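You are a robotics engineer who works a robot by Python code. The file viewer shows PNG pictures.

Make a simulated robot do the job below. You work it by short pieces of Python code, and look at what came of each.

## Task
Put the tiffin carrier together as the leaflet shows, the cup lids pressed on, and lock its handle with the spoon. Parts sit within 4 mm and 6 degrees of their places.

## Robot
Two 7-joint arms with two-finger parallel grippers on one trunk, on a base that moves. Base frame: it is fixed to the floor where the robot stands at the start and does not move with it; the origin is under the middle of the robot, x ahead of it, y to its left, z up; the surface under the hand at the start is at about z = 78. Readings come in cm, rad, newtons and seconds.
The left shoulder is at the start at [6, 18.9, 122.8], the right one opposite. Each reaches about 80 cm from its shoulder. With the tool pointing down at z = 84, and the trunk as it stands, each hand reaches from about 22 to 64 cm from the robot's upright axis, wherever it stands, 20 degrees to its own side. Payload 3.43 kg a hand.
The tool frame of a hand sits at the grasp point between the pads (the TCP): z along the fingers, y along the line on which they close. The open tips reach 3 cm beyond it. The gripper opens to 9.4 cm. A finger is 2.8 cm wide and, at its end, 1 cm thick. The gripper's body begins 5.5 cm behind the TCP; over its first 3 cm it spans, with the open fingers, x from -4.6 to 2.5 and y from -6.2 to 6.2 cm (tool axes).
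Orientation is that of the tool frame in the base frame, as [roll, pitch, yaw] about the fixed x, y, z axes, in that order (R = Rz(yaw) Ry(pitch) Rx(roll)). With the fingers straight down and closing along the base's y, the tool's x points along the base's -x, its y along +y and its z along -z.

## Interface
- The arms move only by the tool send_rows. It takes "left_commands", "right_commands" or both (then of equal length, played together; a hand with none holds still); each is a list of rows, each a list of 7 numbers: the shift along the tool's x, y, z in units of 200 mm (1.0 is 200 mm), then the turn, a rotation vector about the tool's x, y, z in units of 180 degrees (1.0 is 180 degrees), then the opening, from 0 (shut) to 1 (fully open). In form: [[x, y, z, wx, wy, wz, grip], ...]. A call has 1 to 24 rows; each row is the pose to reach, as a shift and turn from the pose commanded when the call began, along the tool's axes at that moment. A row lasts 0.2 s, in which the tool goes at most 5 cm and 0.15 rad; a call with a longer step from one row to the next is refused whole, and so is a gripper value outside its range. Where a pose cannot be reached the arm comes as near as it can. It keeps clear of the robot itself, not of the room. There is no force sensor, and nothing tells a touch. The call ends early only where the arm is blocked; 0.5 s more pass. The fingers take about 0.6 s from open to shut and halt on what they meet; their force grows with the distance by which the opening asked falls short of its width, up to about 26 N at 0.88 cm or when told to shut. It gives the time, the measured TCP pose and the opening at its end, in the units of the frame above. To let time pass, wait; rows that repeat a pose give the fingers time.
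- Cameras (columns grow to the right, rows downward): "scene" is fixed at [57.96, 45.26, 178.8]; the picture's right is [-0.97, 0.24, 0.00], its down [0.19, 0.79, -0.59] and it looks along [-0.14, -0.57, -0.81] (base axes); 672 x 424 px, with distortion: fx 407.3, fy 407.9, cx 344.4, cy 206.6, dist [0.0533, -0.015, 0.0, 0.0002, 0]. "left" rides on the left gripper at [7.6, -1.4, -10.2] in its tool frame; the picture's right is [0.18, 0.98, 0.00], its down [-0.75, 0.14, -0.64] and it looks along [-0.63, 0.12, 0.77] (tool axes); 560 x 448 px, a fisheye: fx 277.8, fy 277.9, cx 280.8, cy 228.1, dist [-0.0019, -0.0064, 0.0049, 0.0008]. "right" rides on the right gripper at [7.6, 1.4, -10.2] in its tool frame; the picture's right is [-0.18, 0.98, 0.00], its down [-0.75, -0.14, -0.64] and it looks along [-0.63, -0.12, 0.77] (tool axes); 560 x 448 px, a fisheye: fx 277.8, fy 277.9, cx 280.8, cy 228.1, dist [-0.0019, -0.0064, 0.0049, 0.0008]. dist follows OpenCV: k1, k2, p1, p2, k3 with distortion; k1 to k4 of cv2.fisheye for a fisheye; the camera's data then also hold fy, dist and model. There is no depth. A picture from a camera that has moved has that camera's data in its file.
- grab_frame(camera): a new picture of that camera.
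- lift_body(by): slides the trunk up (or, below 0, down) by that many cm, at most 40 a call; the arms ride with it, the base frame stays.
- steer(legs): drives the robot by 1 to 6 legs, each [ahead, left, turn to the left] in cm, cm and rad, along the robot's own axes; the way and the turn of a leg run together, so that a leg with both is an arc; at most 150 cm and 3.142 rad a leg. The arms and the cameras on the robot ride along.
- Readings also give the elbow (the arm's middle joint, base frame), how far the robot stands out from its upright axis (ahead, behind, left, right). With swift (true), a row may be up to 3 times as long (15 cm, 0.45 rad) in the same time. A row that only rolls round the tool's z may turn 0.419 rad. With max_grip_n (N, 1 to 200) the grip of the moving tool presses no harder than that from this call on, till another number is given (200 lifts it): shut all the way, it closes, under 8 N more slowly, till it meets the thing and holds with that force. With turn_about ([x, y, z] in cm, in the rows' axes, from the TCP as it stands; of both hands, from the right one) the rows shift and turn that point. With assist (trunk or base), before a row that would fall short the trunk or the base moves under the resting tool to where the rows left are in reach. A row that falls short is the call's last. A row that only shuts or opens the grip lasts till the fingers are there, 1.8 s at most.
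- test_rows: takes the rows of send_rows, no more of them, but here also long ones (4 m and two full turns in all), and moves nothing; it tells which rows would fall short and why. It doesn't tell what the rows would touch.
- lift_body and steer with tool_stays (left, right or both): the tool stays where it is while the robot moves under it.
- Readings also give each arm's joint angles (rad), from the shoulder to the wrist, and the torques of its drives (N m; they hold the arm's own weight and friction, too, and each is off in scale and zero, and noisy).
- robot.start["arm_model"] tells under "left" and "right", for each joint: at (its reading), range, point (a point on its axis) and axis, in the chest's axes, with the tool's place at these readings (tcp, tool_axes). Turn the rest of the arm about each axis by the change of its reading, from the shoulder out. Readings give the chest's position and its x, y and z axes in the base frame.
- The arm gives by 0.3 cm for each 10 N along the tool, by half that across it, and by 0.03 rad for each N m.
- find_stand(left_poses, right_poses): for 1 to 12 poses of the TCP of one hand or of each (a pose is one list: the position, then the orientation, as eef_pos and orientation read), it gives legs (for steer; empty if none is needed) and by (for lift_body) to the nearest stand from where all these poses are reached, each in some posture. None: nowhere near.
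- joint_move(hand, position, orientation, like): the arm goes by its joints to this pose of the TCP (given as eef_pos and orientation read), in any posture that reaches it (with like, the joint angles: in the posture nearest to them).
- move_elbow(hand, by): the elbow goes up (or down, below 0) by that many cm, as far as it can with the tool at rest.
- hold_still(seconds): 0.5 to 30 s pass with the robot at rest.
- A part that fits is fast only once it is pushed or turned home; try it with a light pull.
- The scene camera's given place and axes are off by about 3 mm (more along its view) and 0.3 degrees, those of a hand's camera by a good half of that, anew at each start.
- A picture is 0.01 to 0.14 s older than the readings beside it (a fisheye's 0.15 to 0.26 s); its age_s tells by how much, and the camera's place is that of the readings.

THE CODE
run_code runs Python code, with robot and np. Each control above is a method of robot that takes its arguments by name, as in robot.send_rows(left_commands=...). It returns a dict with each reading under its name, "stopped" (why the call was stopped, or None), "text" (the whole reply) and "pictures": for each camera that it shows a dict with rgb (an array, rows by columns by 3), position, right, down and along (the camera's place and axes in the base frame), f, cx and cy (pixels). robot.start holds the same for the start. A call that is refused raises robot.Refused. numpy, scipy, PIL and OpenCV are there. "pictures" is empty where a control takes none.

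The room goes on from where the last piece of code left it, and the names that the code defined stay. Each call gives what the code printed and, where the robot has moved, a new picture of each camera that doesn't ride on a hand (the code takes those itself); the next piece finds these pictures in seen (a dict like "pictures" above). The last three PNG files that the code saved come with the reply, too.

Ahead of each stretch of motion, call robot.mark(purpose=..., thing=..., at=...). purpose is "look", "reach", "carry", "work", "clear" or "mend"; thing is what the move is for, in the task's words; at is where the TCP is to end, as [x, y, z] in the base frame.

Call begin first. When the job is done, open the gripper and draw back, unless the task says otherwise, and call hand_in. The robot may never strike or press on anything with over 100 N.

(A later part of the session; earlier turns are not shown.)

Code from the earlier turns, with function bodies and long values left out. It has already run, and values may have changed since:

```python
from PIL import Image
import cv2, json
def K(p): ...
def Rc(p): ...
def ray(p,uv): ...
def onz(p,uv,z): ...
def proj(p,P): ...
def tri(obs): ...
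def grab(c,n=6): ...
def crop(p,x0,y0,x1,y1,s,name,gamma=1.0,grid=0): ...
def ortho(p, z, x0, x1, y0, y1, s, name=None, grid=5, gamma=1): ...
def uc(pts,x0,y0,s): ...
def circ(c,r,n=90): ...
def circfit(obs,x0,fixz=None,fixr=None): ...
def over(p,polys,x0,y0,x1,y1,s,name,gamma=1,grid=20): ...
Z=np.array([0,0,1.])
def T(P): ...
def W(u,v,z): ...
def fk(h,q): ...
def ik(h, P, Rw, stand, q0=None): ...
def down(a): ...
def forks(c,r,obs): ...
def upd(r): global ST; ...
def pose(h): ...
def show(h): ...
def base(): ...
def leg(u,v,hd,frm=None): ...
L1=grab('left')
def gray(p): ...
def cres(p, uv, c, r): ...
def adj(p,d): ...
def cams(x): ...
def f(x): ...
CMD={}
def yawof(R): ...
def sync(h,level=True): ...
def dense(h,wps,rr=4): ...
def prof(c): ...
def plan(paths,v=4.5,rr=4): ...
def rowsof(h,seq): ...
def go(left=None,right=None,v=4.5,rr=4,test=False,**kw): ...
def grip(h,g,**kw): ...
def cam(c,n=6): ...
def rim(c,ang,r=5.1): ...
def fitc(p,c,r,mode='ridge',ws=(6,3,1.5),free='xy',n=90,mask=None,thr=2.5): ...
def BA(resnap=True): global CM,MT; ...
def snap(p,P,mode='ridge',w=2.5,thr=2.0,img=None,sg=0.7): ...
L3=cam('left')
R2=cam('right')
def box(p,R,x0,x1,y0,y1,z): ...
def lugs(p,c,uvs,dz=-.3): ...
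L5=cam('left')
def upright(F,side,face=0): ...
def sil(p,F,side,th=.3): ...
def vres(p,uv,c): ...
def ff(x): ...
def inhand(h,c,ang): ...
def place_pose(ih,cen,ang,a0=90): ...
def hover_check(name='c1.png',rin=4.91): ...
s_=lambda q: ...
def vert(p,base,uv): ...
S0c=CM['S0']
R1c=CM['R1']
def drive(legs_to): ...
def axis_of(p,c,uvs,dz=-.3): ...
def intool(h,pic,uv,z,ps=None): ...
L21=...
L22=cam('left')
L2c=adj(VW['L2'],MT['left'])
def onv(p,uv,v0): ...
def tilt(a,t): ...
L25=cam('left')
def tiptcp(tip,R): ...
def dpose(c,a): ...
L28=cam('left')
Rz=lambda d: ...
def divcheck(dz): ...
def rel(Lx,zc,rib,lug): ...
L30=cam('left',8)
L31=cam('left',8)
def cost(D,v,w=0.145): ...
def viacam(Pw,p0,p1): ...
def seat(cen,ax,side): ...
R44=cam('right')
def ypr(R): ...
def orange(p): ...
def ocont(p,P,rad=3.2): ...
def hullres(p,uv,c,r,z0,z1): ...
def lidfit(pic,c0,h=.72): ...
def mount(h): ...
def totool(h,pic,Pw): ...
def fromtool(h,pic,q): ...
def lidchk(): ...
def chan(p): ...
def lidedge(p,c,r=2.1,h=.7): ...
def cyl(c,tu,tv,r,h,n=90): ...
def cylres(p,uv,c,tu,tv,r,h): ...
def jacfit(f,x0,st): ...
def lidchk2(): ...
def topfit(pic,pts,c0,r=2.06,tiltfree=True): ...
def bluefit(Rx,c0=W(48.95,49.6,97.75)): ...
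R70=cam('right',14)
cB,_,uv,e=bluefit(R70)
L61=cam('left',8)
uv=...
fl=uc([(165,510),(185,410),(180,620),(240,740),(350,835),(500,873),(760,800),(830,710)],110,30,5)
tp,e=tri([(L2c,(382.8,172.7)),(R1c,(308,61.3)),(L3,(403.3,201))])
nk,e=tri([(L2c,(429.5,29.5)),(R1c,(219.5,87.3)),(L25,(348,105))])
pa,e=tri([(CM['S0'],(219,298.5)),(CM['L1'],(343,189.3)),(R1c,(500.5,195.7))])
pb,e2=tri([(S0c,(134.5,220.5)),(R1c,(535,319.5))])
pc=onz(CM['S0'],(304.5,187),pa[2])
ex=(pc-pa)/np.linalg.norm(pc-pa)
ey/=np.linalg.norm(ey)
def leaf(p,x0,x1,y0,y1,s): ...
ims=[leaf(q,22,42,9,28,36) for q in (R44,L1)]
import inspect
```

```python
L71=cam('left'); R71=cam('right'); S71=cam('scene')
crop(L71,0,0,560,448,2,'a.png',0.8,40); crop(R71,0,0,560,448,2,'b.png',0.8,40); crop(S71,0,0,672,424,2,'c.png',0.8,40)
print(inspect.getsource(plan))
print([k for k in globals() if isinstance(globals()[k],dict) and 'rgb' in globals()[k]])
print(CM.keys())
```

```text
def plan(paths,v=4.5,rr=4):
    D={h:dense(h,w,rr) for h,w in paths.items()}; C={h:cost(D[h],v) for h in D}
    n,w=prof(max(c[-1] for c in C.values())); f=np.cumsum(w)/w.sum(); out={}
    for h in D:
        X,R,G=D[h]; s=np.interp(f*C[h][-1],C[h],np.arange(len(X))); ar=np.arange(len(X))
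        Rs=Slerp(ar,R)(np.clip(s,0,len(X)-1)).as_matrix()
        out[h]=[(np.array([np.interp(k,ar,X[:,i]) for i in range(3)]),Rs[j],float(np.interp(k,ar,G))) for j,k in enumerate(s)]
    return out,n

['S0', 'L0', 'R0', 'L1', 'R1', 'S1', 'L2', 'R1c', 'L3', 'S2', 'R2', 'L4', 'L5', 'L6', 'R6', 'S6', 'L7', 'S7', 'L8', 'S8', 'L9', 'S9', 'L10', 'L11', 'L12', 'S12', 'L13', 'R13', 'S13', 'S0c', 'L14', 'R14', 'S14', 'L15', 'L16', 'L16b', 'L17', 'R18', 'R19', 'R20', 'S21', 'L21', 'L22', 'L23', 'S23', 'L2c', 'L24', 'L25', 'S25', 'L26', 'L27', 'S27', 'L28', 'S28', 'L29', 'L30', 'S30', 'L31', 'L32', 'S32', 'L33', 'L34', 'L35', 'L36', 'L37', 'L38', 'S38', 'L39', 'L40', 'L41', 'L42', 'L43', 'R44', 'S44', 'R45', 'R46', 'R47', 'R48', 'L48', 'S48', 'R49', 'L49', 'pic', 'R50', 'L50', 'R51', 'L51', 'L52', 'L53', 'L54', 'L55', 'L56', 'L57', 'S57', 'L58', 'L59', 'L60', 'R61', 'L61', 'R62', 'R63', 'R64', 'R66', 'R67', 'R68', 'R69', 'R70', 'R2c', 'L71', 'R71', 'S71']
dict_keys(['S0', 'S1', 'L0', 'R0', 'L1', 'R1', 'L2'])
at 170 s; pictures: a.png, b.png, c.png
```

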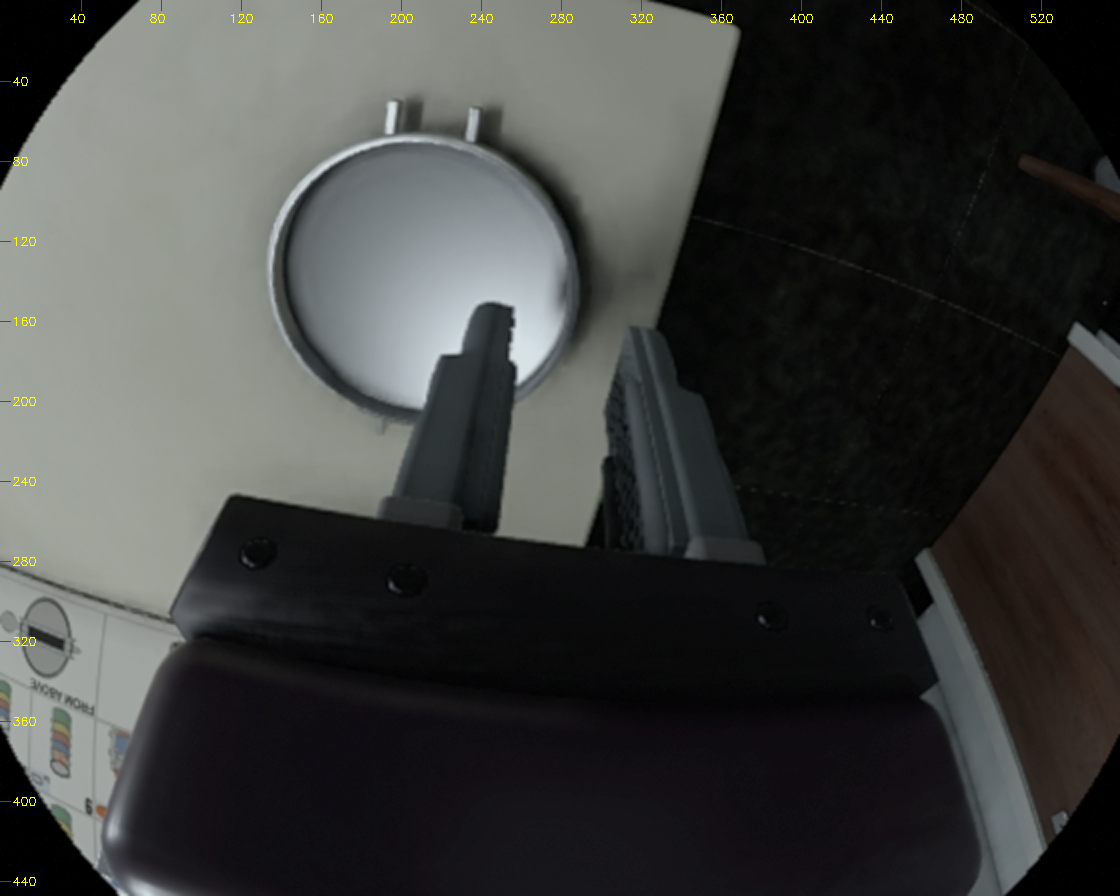

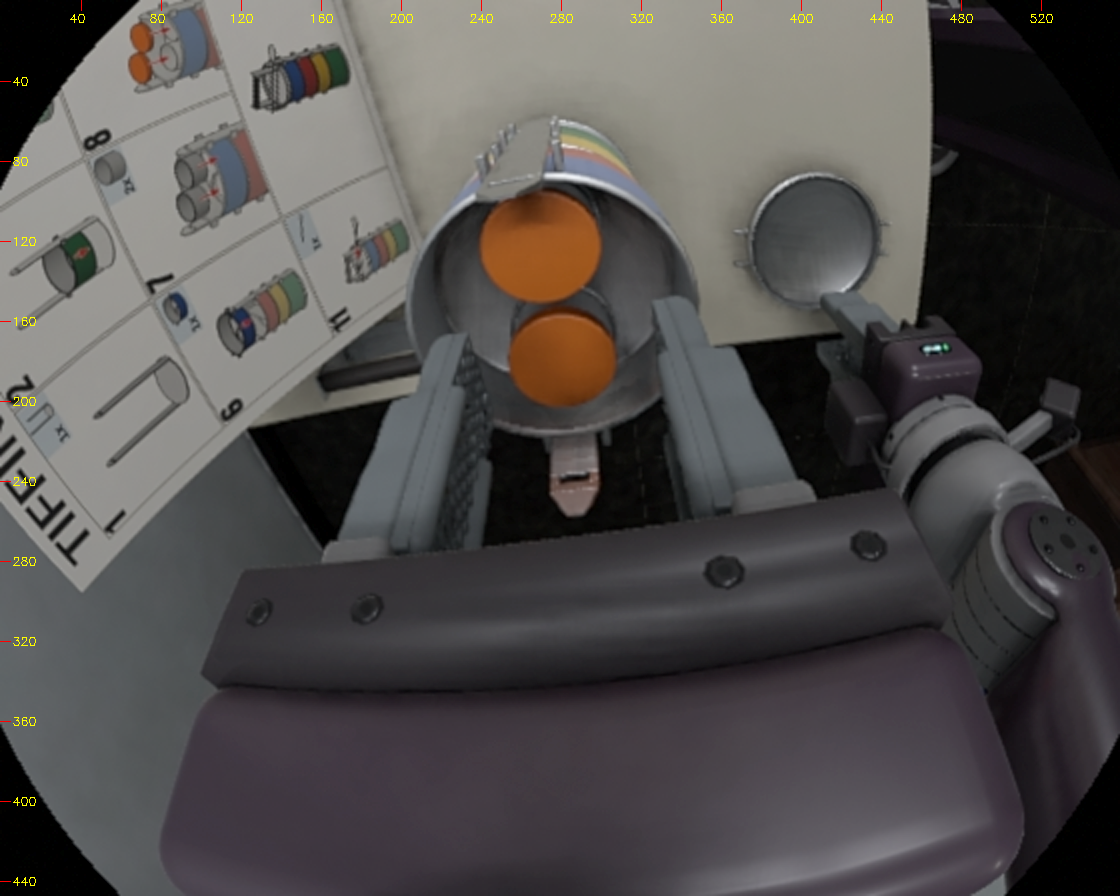

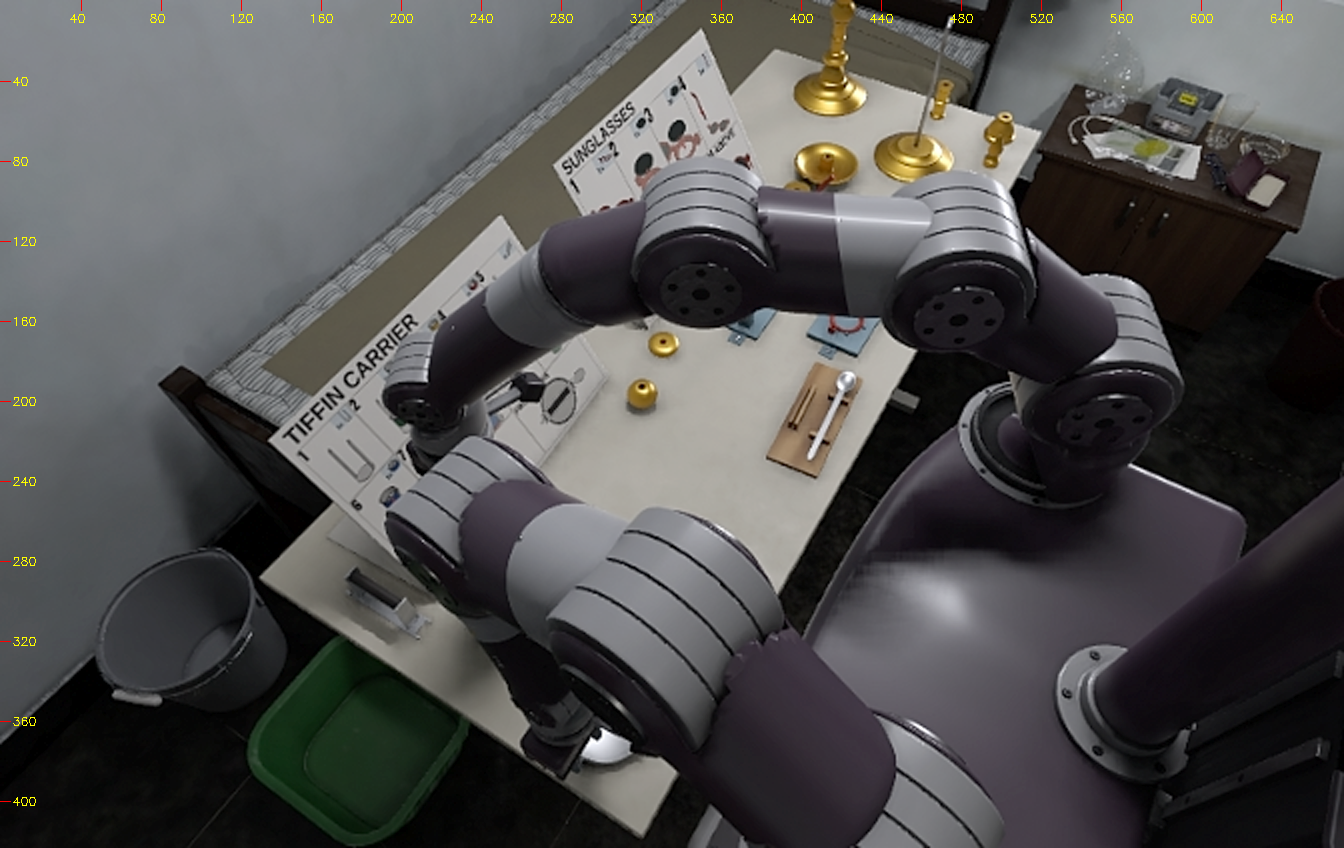

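```python
def sheet(names,name,w=5,s=0.6):
    ims=[]
    for n in names:
        im=cv2.resize(globals()[n]['rgb'],(336,269),interpolation=cv2.INTER_AREA).copy()
        cv2.putText(im,n,(4,16),0,0.6,(255,255,0),2); ims.append(im)
    while len(ims)%w: ims.append(np.zeros_like(ims[0]))
    Image.fromarray(np.vstack([np.hstack(ims[i:i+w]) for i in range(0,len(ims),w)])).save(name)
sheet(['L0','R0','L1','R1','L2','R2','L3','L4','L5','L6','R6','L7','L8','L9','L10','L11','L12','L13','R13','L14'],'a.png')
sheet(['R14','L15','L16','L17','R18','R19','R20','L21','L22','L23','L24','L25','L26','L27','L28','L29','L30','L31','L32','L33'],'b.png')
sheet(['L34','L36','L38','L40','L42','R44','R45','R46','R47','L48','R49','L50','R51','L53','L55','L57','L59','R61','R64','R68'],'c.png')
```

```text
at 170 s; pictures: a.png, b.png, c.png
```

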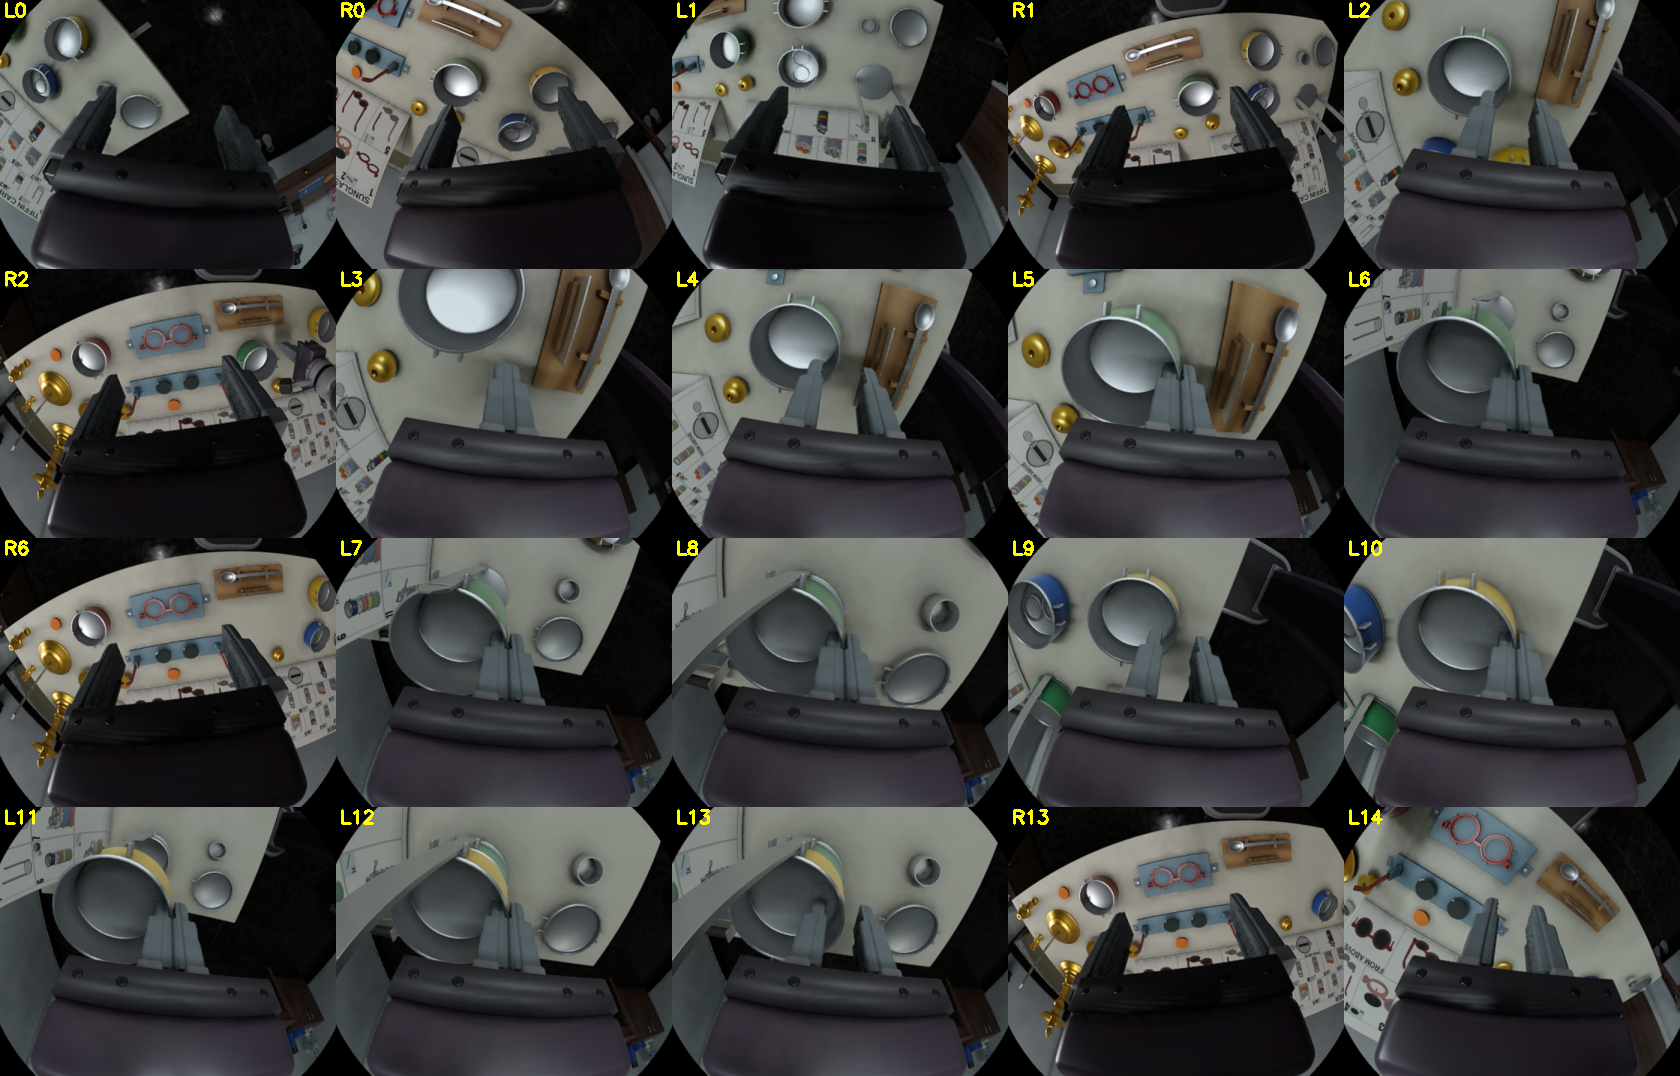

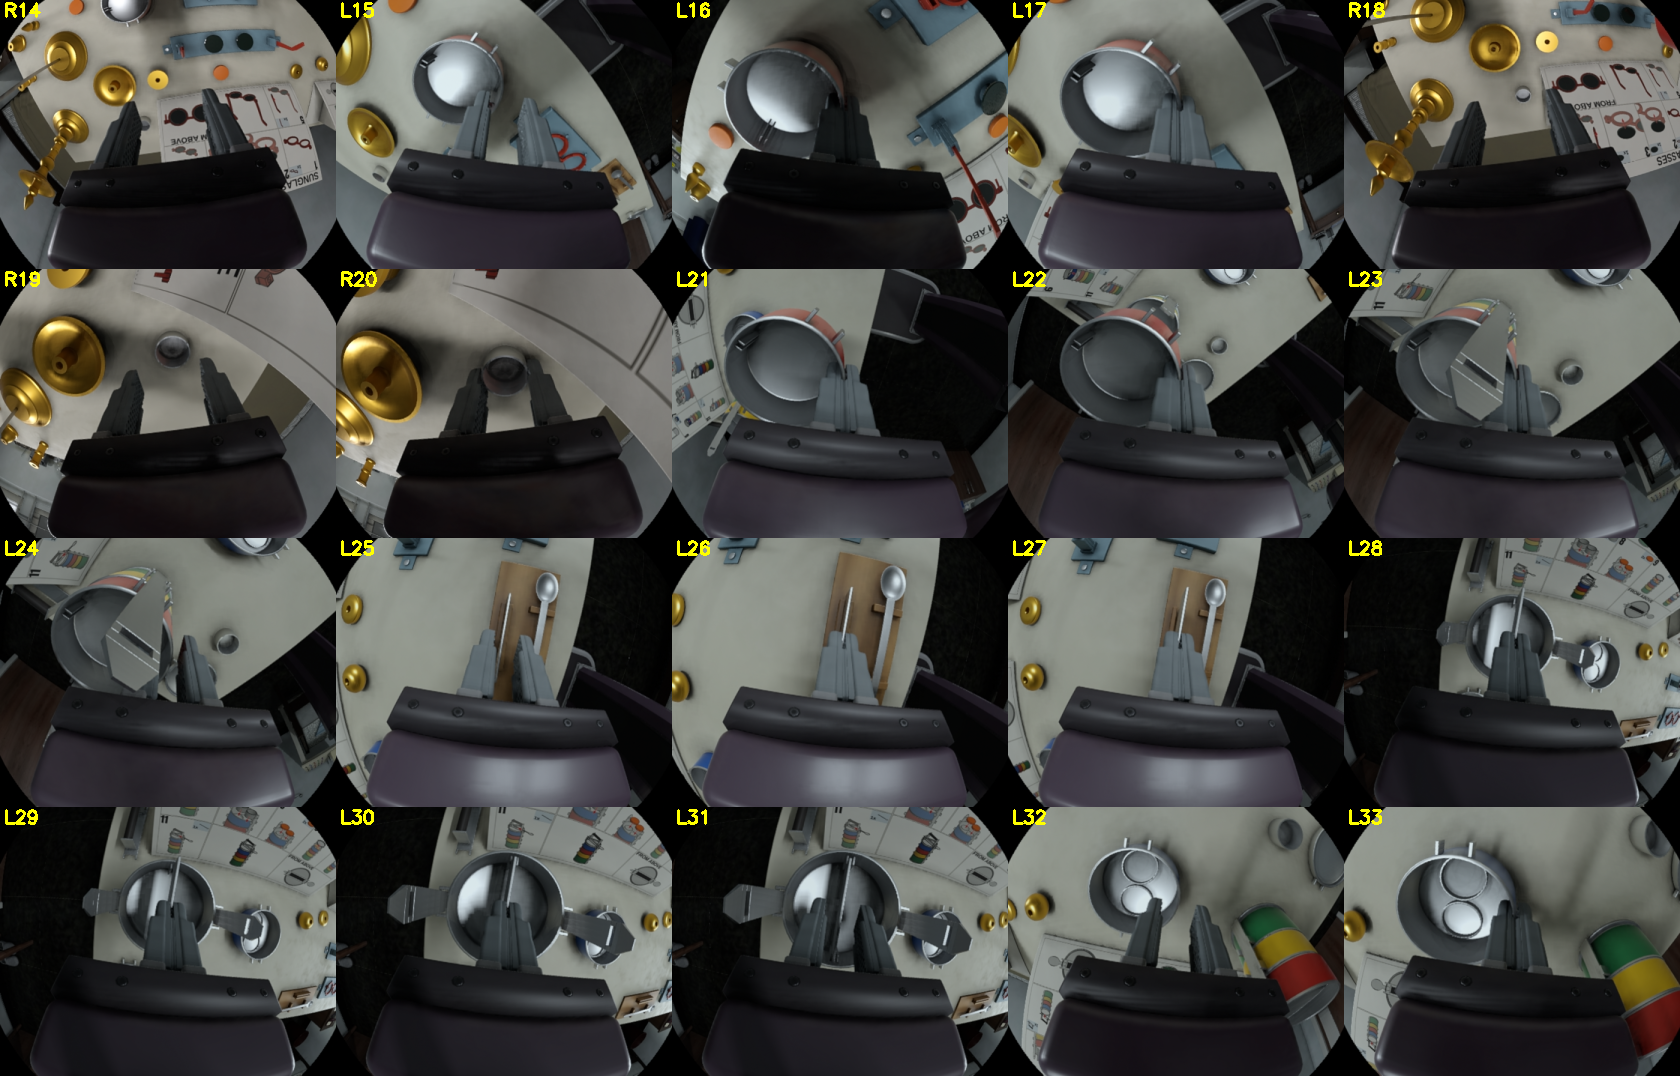

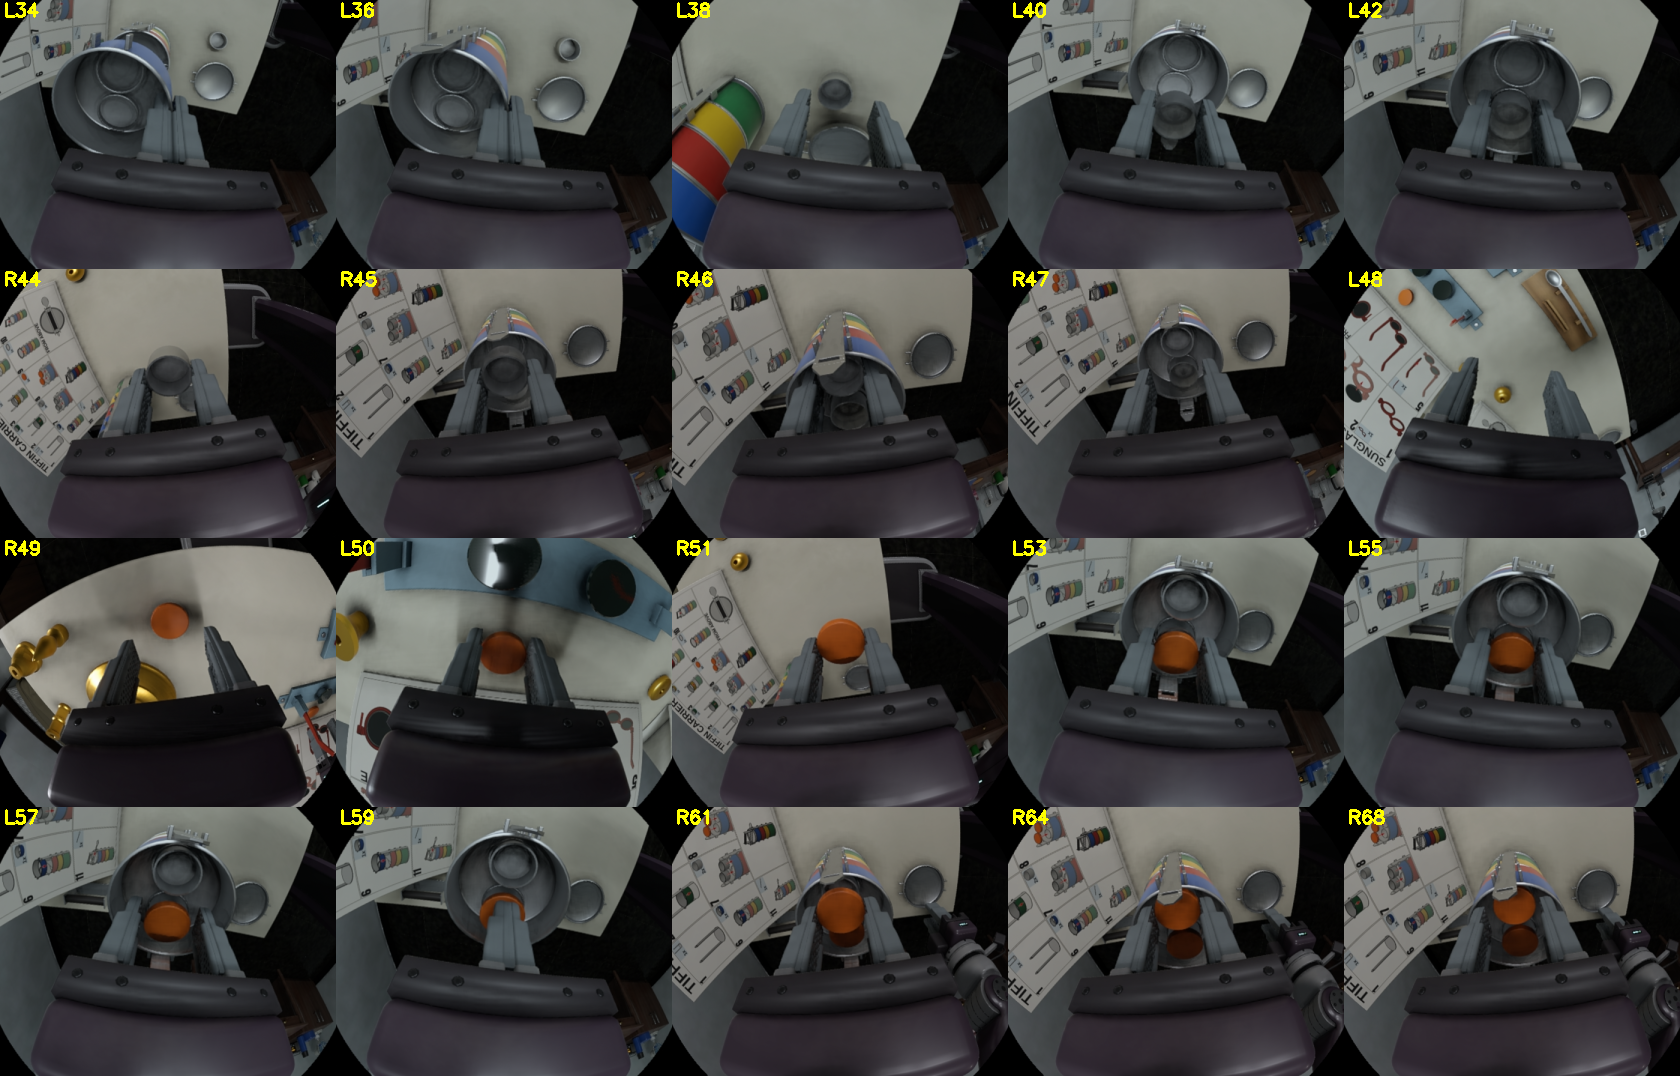

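```python
o=W(58.4,53.6,78); ex=W(60.9,11.4,78)-o; ex/=np.linalg.norm(ex); ey=W(73,54.5,104.5)-o; ey-=ex*(ey@ex); ey/=np.linalg.norm(ey)
def rect(p,x0,x1,y0,y1,s):
    X,Y=np.meshgrid(np.arange(x0,x1,1/s),np.arange(y1,y0,-1/s))
    P=o+X[...,None]*ex+Y[...,None]*ey
    uv=proj(p,P.reshape(-1,3)).reshape(*X.shape,2).astype(np.float32)
    im=cv2.remap(p['rgb'],uv[...,0],uv[...,1],cv2.INTER_CUBIC).astype(float)
    return np.clip(im*235/np.percentile(im,95),0,255).astype(np.uint8)
Image.fromarray(np.vstack([rect(p,-1,43,-1,20,26) for p in (R44,L30)])).save('a.png')
Image.fromarray(np.vstack([rect(p,-1,43,-1,20,26) for p in (R71,L5)])).save('b.png')
ims=[crop(p,*b,'t.png',0.7) for p,b in ((L28,(150,0,260,110,5)),(L30,(170,0,280,110,5)),(S71,(140,245,250,355,5)))]
ims2=[crop(p,*b,'t.png',0.7) for p,b in ((R71,(130,130,240,240,5)),(L22,(100,0,210,110,5)),(L31,(170,0,280,110,5)))]
Image.fromarray(np.vstack([np.hstack(ims),np.hstack(ims2)])).save('c.png')
```

```text
at 170 s; pictures: b.png, t.png, c.png
```

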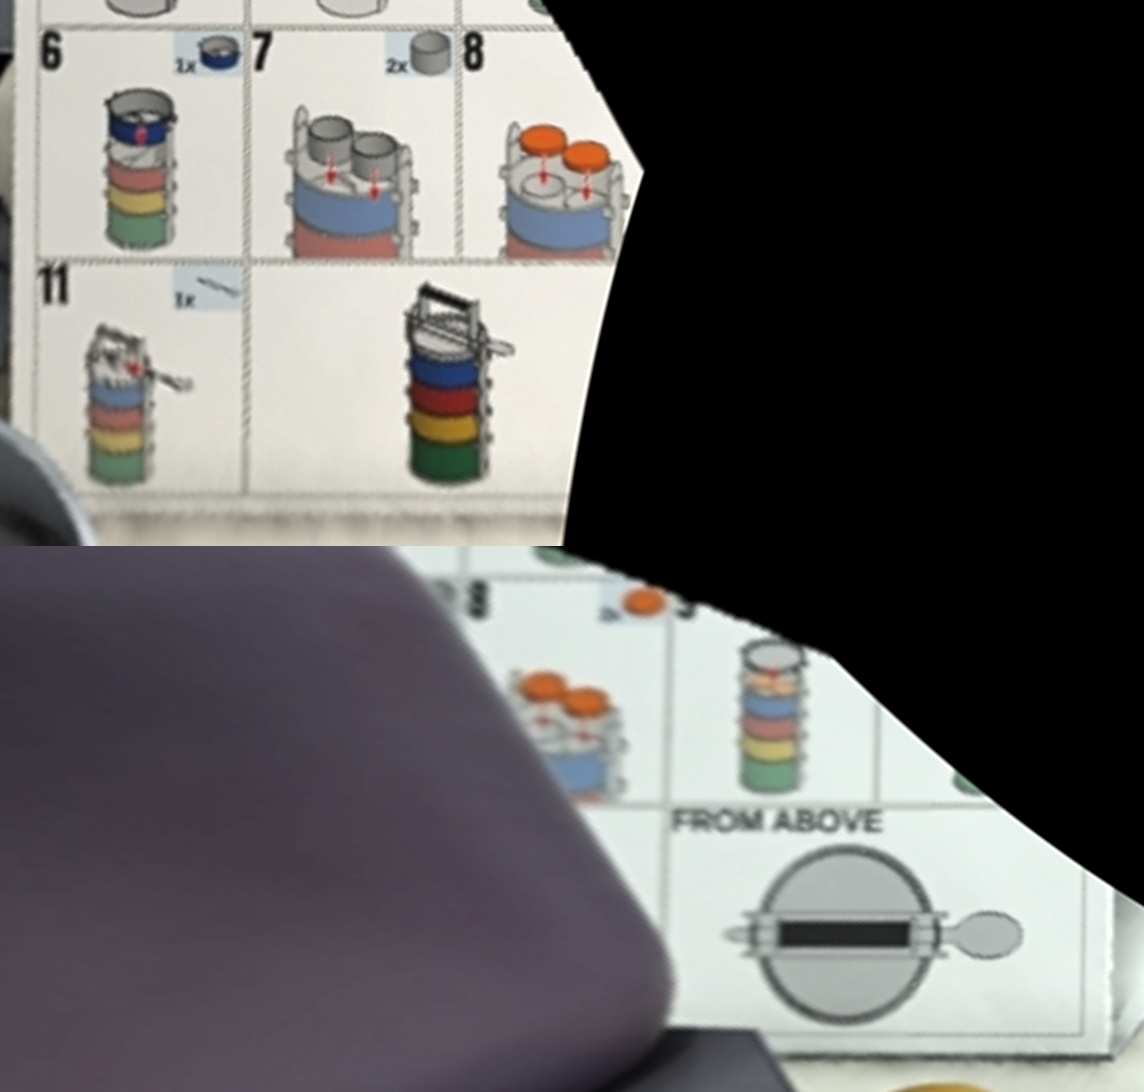

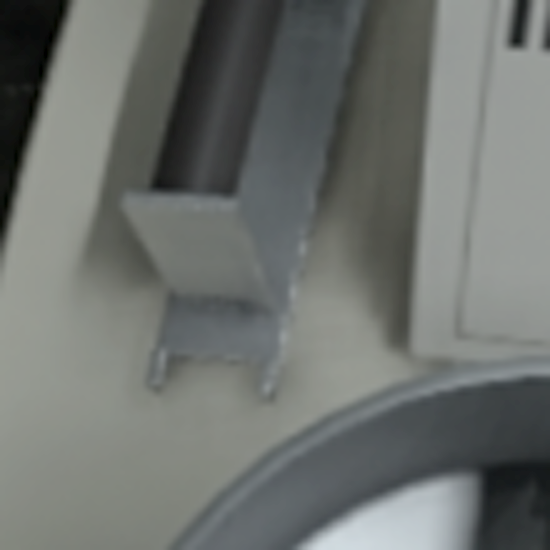

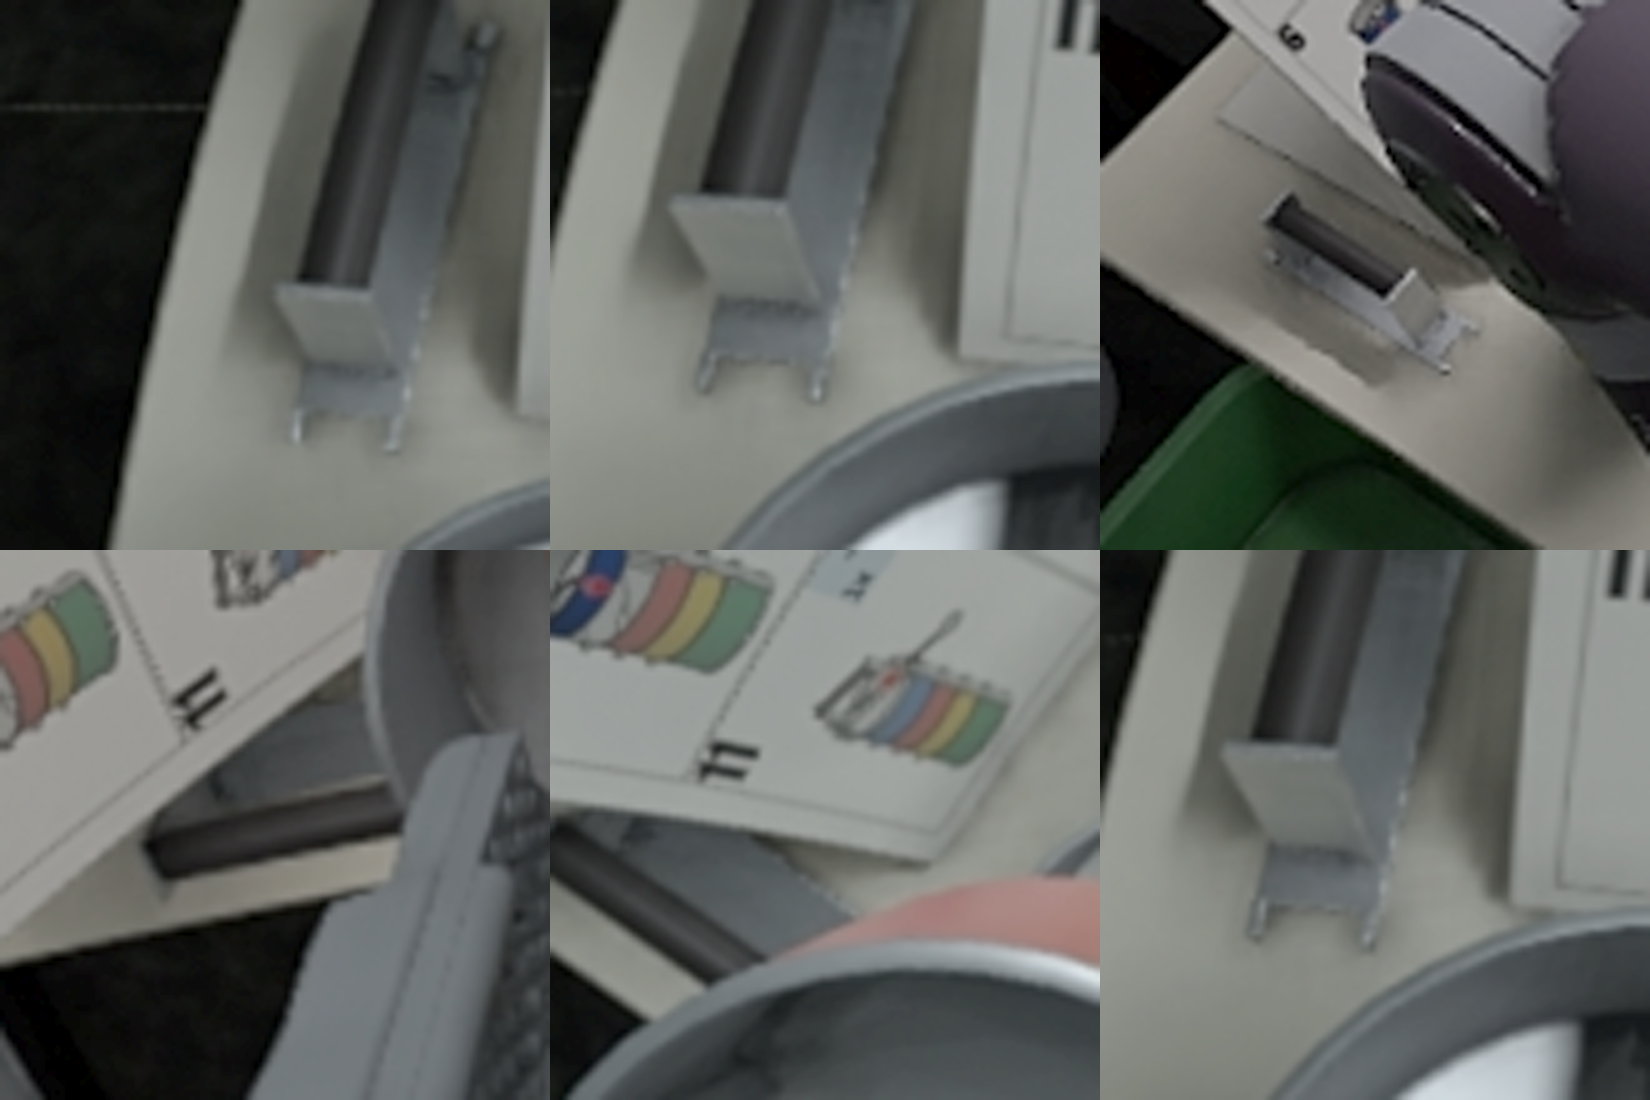

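```python
c,r_,uv,e=fitc(L71,W(31.12,54.6,79.8),5.03,'ridge',ws=(4,2,1.5),free='xy',n=180,mask=lambda uv:~((uv[:,1]>145)&(uv[:,0]>205)&(uv[:,0]<262)))
print(T(c),r_,e)
c2,r2,uv2,e=fitc(L71,c,5.03,'ridge',ws=(2,1.5),free='xyz',n=180,mask=lambda uv:~((uv[:,1]>145)&(uv[:,0]>205)&(uv[:,0]<262)))
print(T(c2),r2,e)
c3,r3,uv3,e=fitc(R71,W(31.12,54.6,79.8),5.03,'ridge',ws=(3,2,1.5),free='xy',n=180,mask=lambda uv:uv[:,1]<143)
print(T(c3),r3,e)
print(axis_of(L71,c,[(197,50),(237.5,54)],-.2))
over(L71,[circ(c,4.91,90),circ(c,5.15,90)],120,30,340,230,5,'a.png',0.8)
print(T(CMD['left'][0]),T(pose('left')[0]),T(CMD['right'][0]))
print(rim(T(c),90.5,4.92))
```

```text
[31.16 54.61 79.8 ] 5.03 0.13
[31.11 54.68 79.91] 5.03 0.22
[31.22 54.73 79.8 ] 5.03 0.09
[[-6.06, -1.23], [-6.07, 1.08]]
-179.28459505965915
[30.89 59.3  85.3 ] [31.   59.54 85.45] [ 48.2  49.2 105.5]
[31.11706545 59.52981266]
at 170 s; pictures: a.png
```

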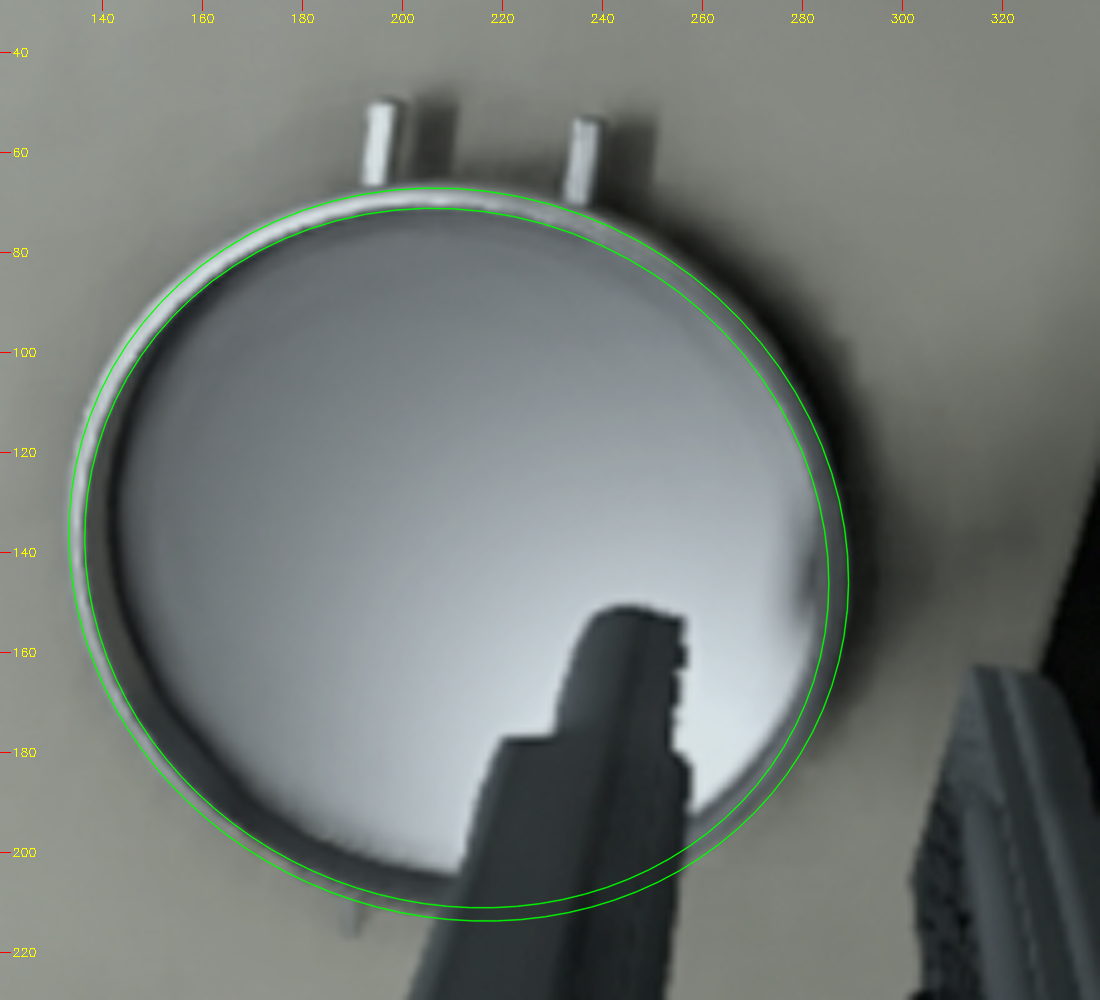

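```python
pts={'prongNL':[(L28,(208.7,87.7)),(L30,(200.1,77.3)),(S71,(208.9,318.9))],
'prongNR':[(L28,(227.9,89.3)),(L30,(223.1,79.5)),(S71,(215.1,310.3))],
'postNL':[(L28,(204.9,56.5)),(L30,(193.7,38.9)),(S71,(196.7,304.1))],
'postNR':[(L28,(224.1,57.3)),(L30,(216.9,39.5)),(S71,(202.3,298.5))]}
for k,o_ in pts.items():
    X,e=tri(o_); print(k,T(X),e)
for z in (82.5,83): print([T(onz(S71,uv,z)) for uv in ((172.1,288.7),(177.5,283.1),(196.7,304.1),(202.3,298.5))])
print(T(onz(L28,(246.9,4.9),78.3)),T(onz(L28,(208.7,87.7),78.3)),T(onz(L28,(227.9,89.3),78.3)))
print('leaflet corner',T(onz(L30,(251.5,70.5),78)),T(onz(L28,(253,82.5),78)))
crop(S71,120,190,260,340,7,'a.png',0.7,20); crop(R71,0,100,260,310,4,'b.png',0.8,20); crop(L28,160,0,300,110,8,'c.png',0.7,20)
```

```text
prongNL [56.83 59.04 78.67] [0.14, 0.15, 0.2]
prongNR [56.84 56.59 78.97] [0.17, 0.11, 0.14]
postNL [58.65 58.71 85.12] [0.12, 0.1, 0.12]
postNR [58.96 56.87 84.46] [0.16, 0.13, 0.21]
[array([68.06, 58.47, 82.5 ]), array([68.04, 56.66, 82.5 ]), array([59.93, 58.27, 82.5 ]), array([59.8 , 56.47, 82.5 ])]
[array([67.75, 58.54, 83.  ]), array([67.73, 56.75, 83.  ]), array([59.67, 58.34, 83.  ]), array([59.53, 56.56, 83.  ])]
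[69.36 57.08 78.3 ] [56.93 59.26 78.3 ] [57.02 56.87 78.3 ]
leaflet corner [58.59 53.91 78.  ] [58.43 54.05 78.  ]
at 170 s; pictures: a.png, b.png, c.png
```

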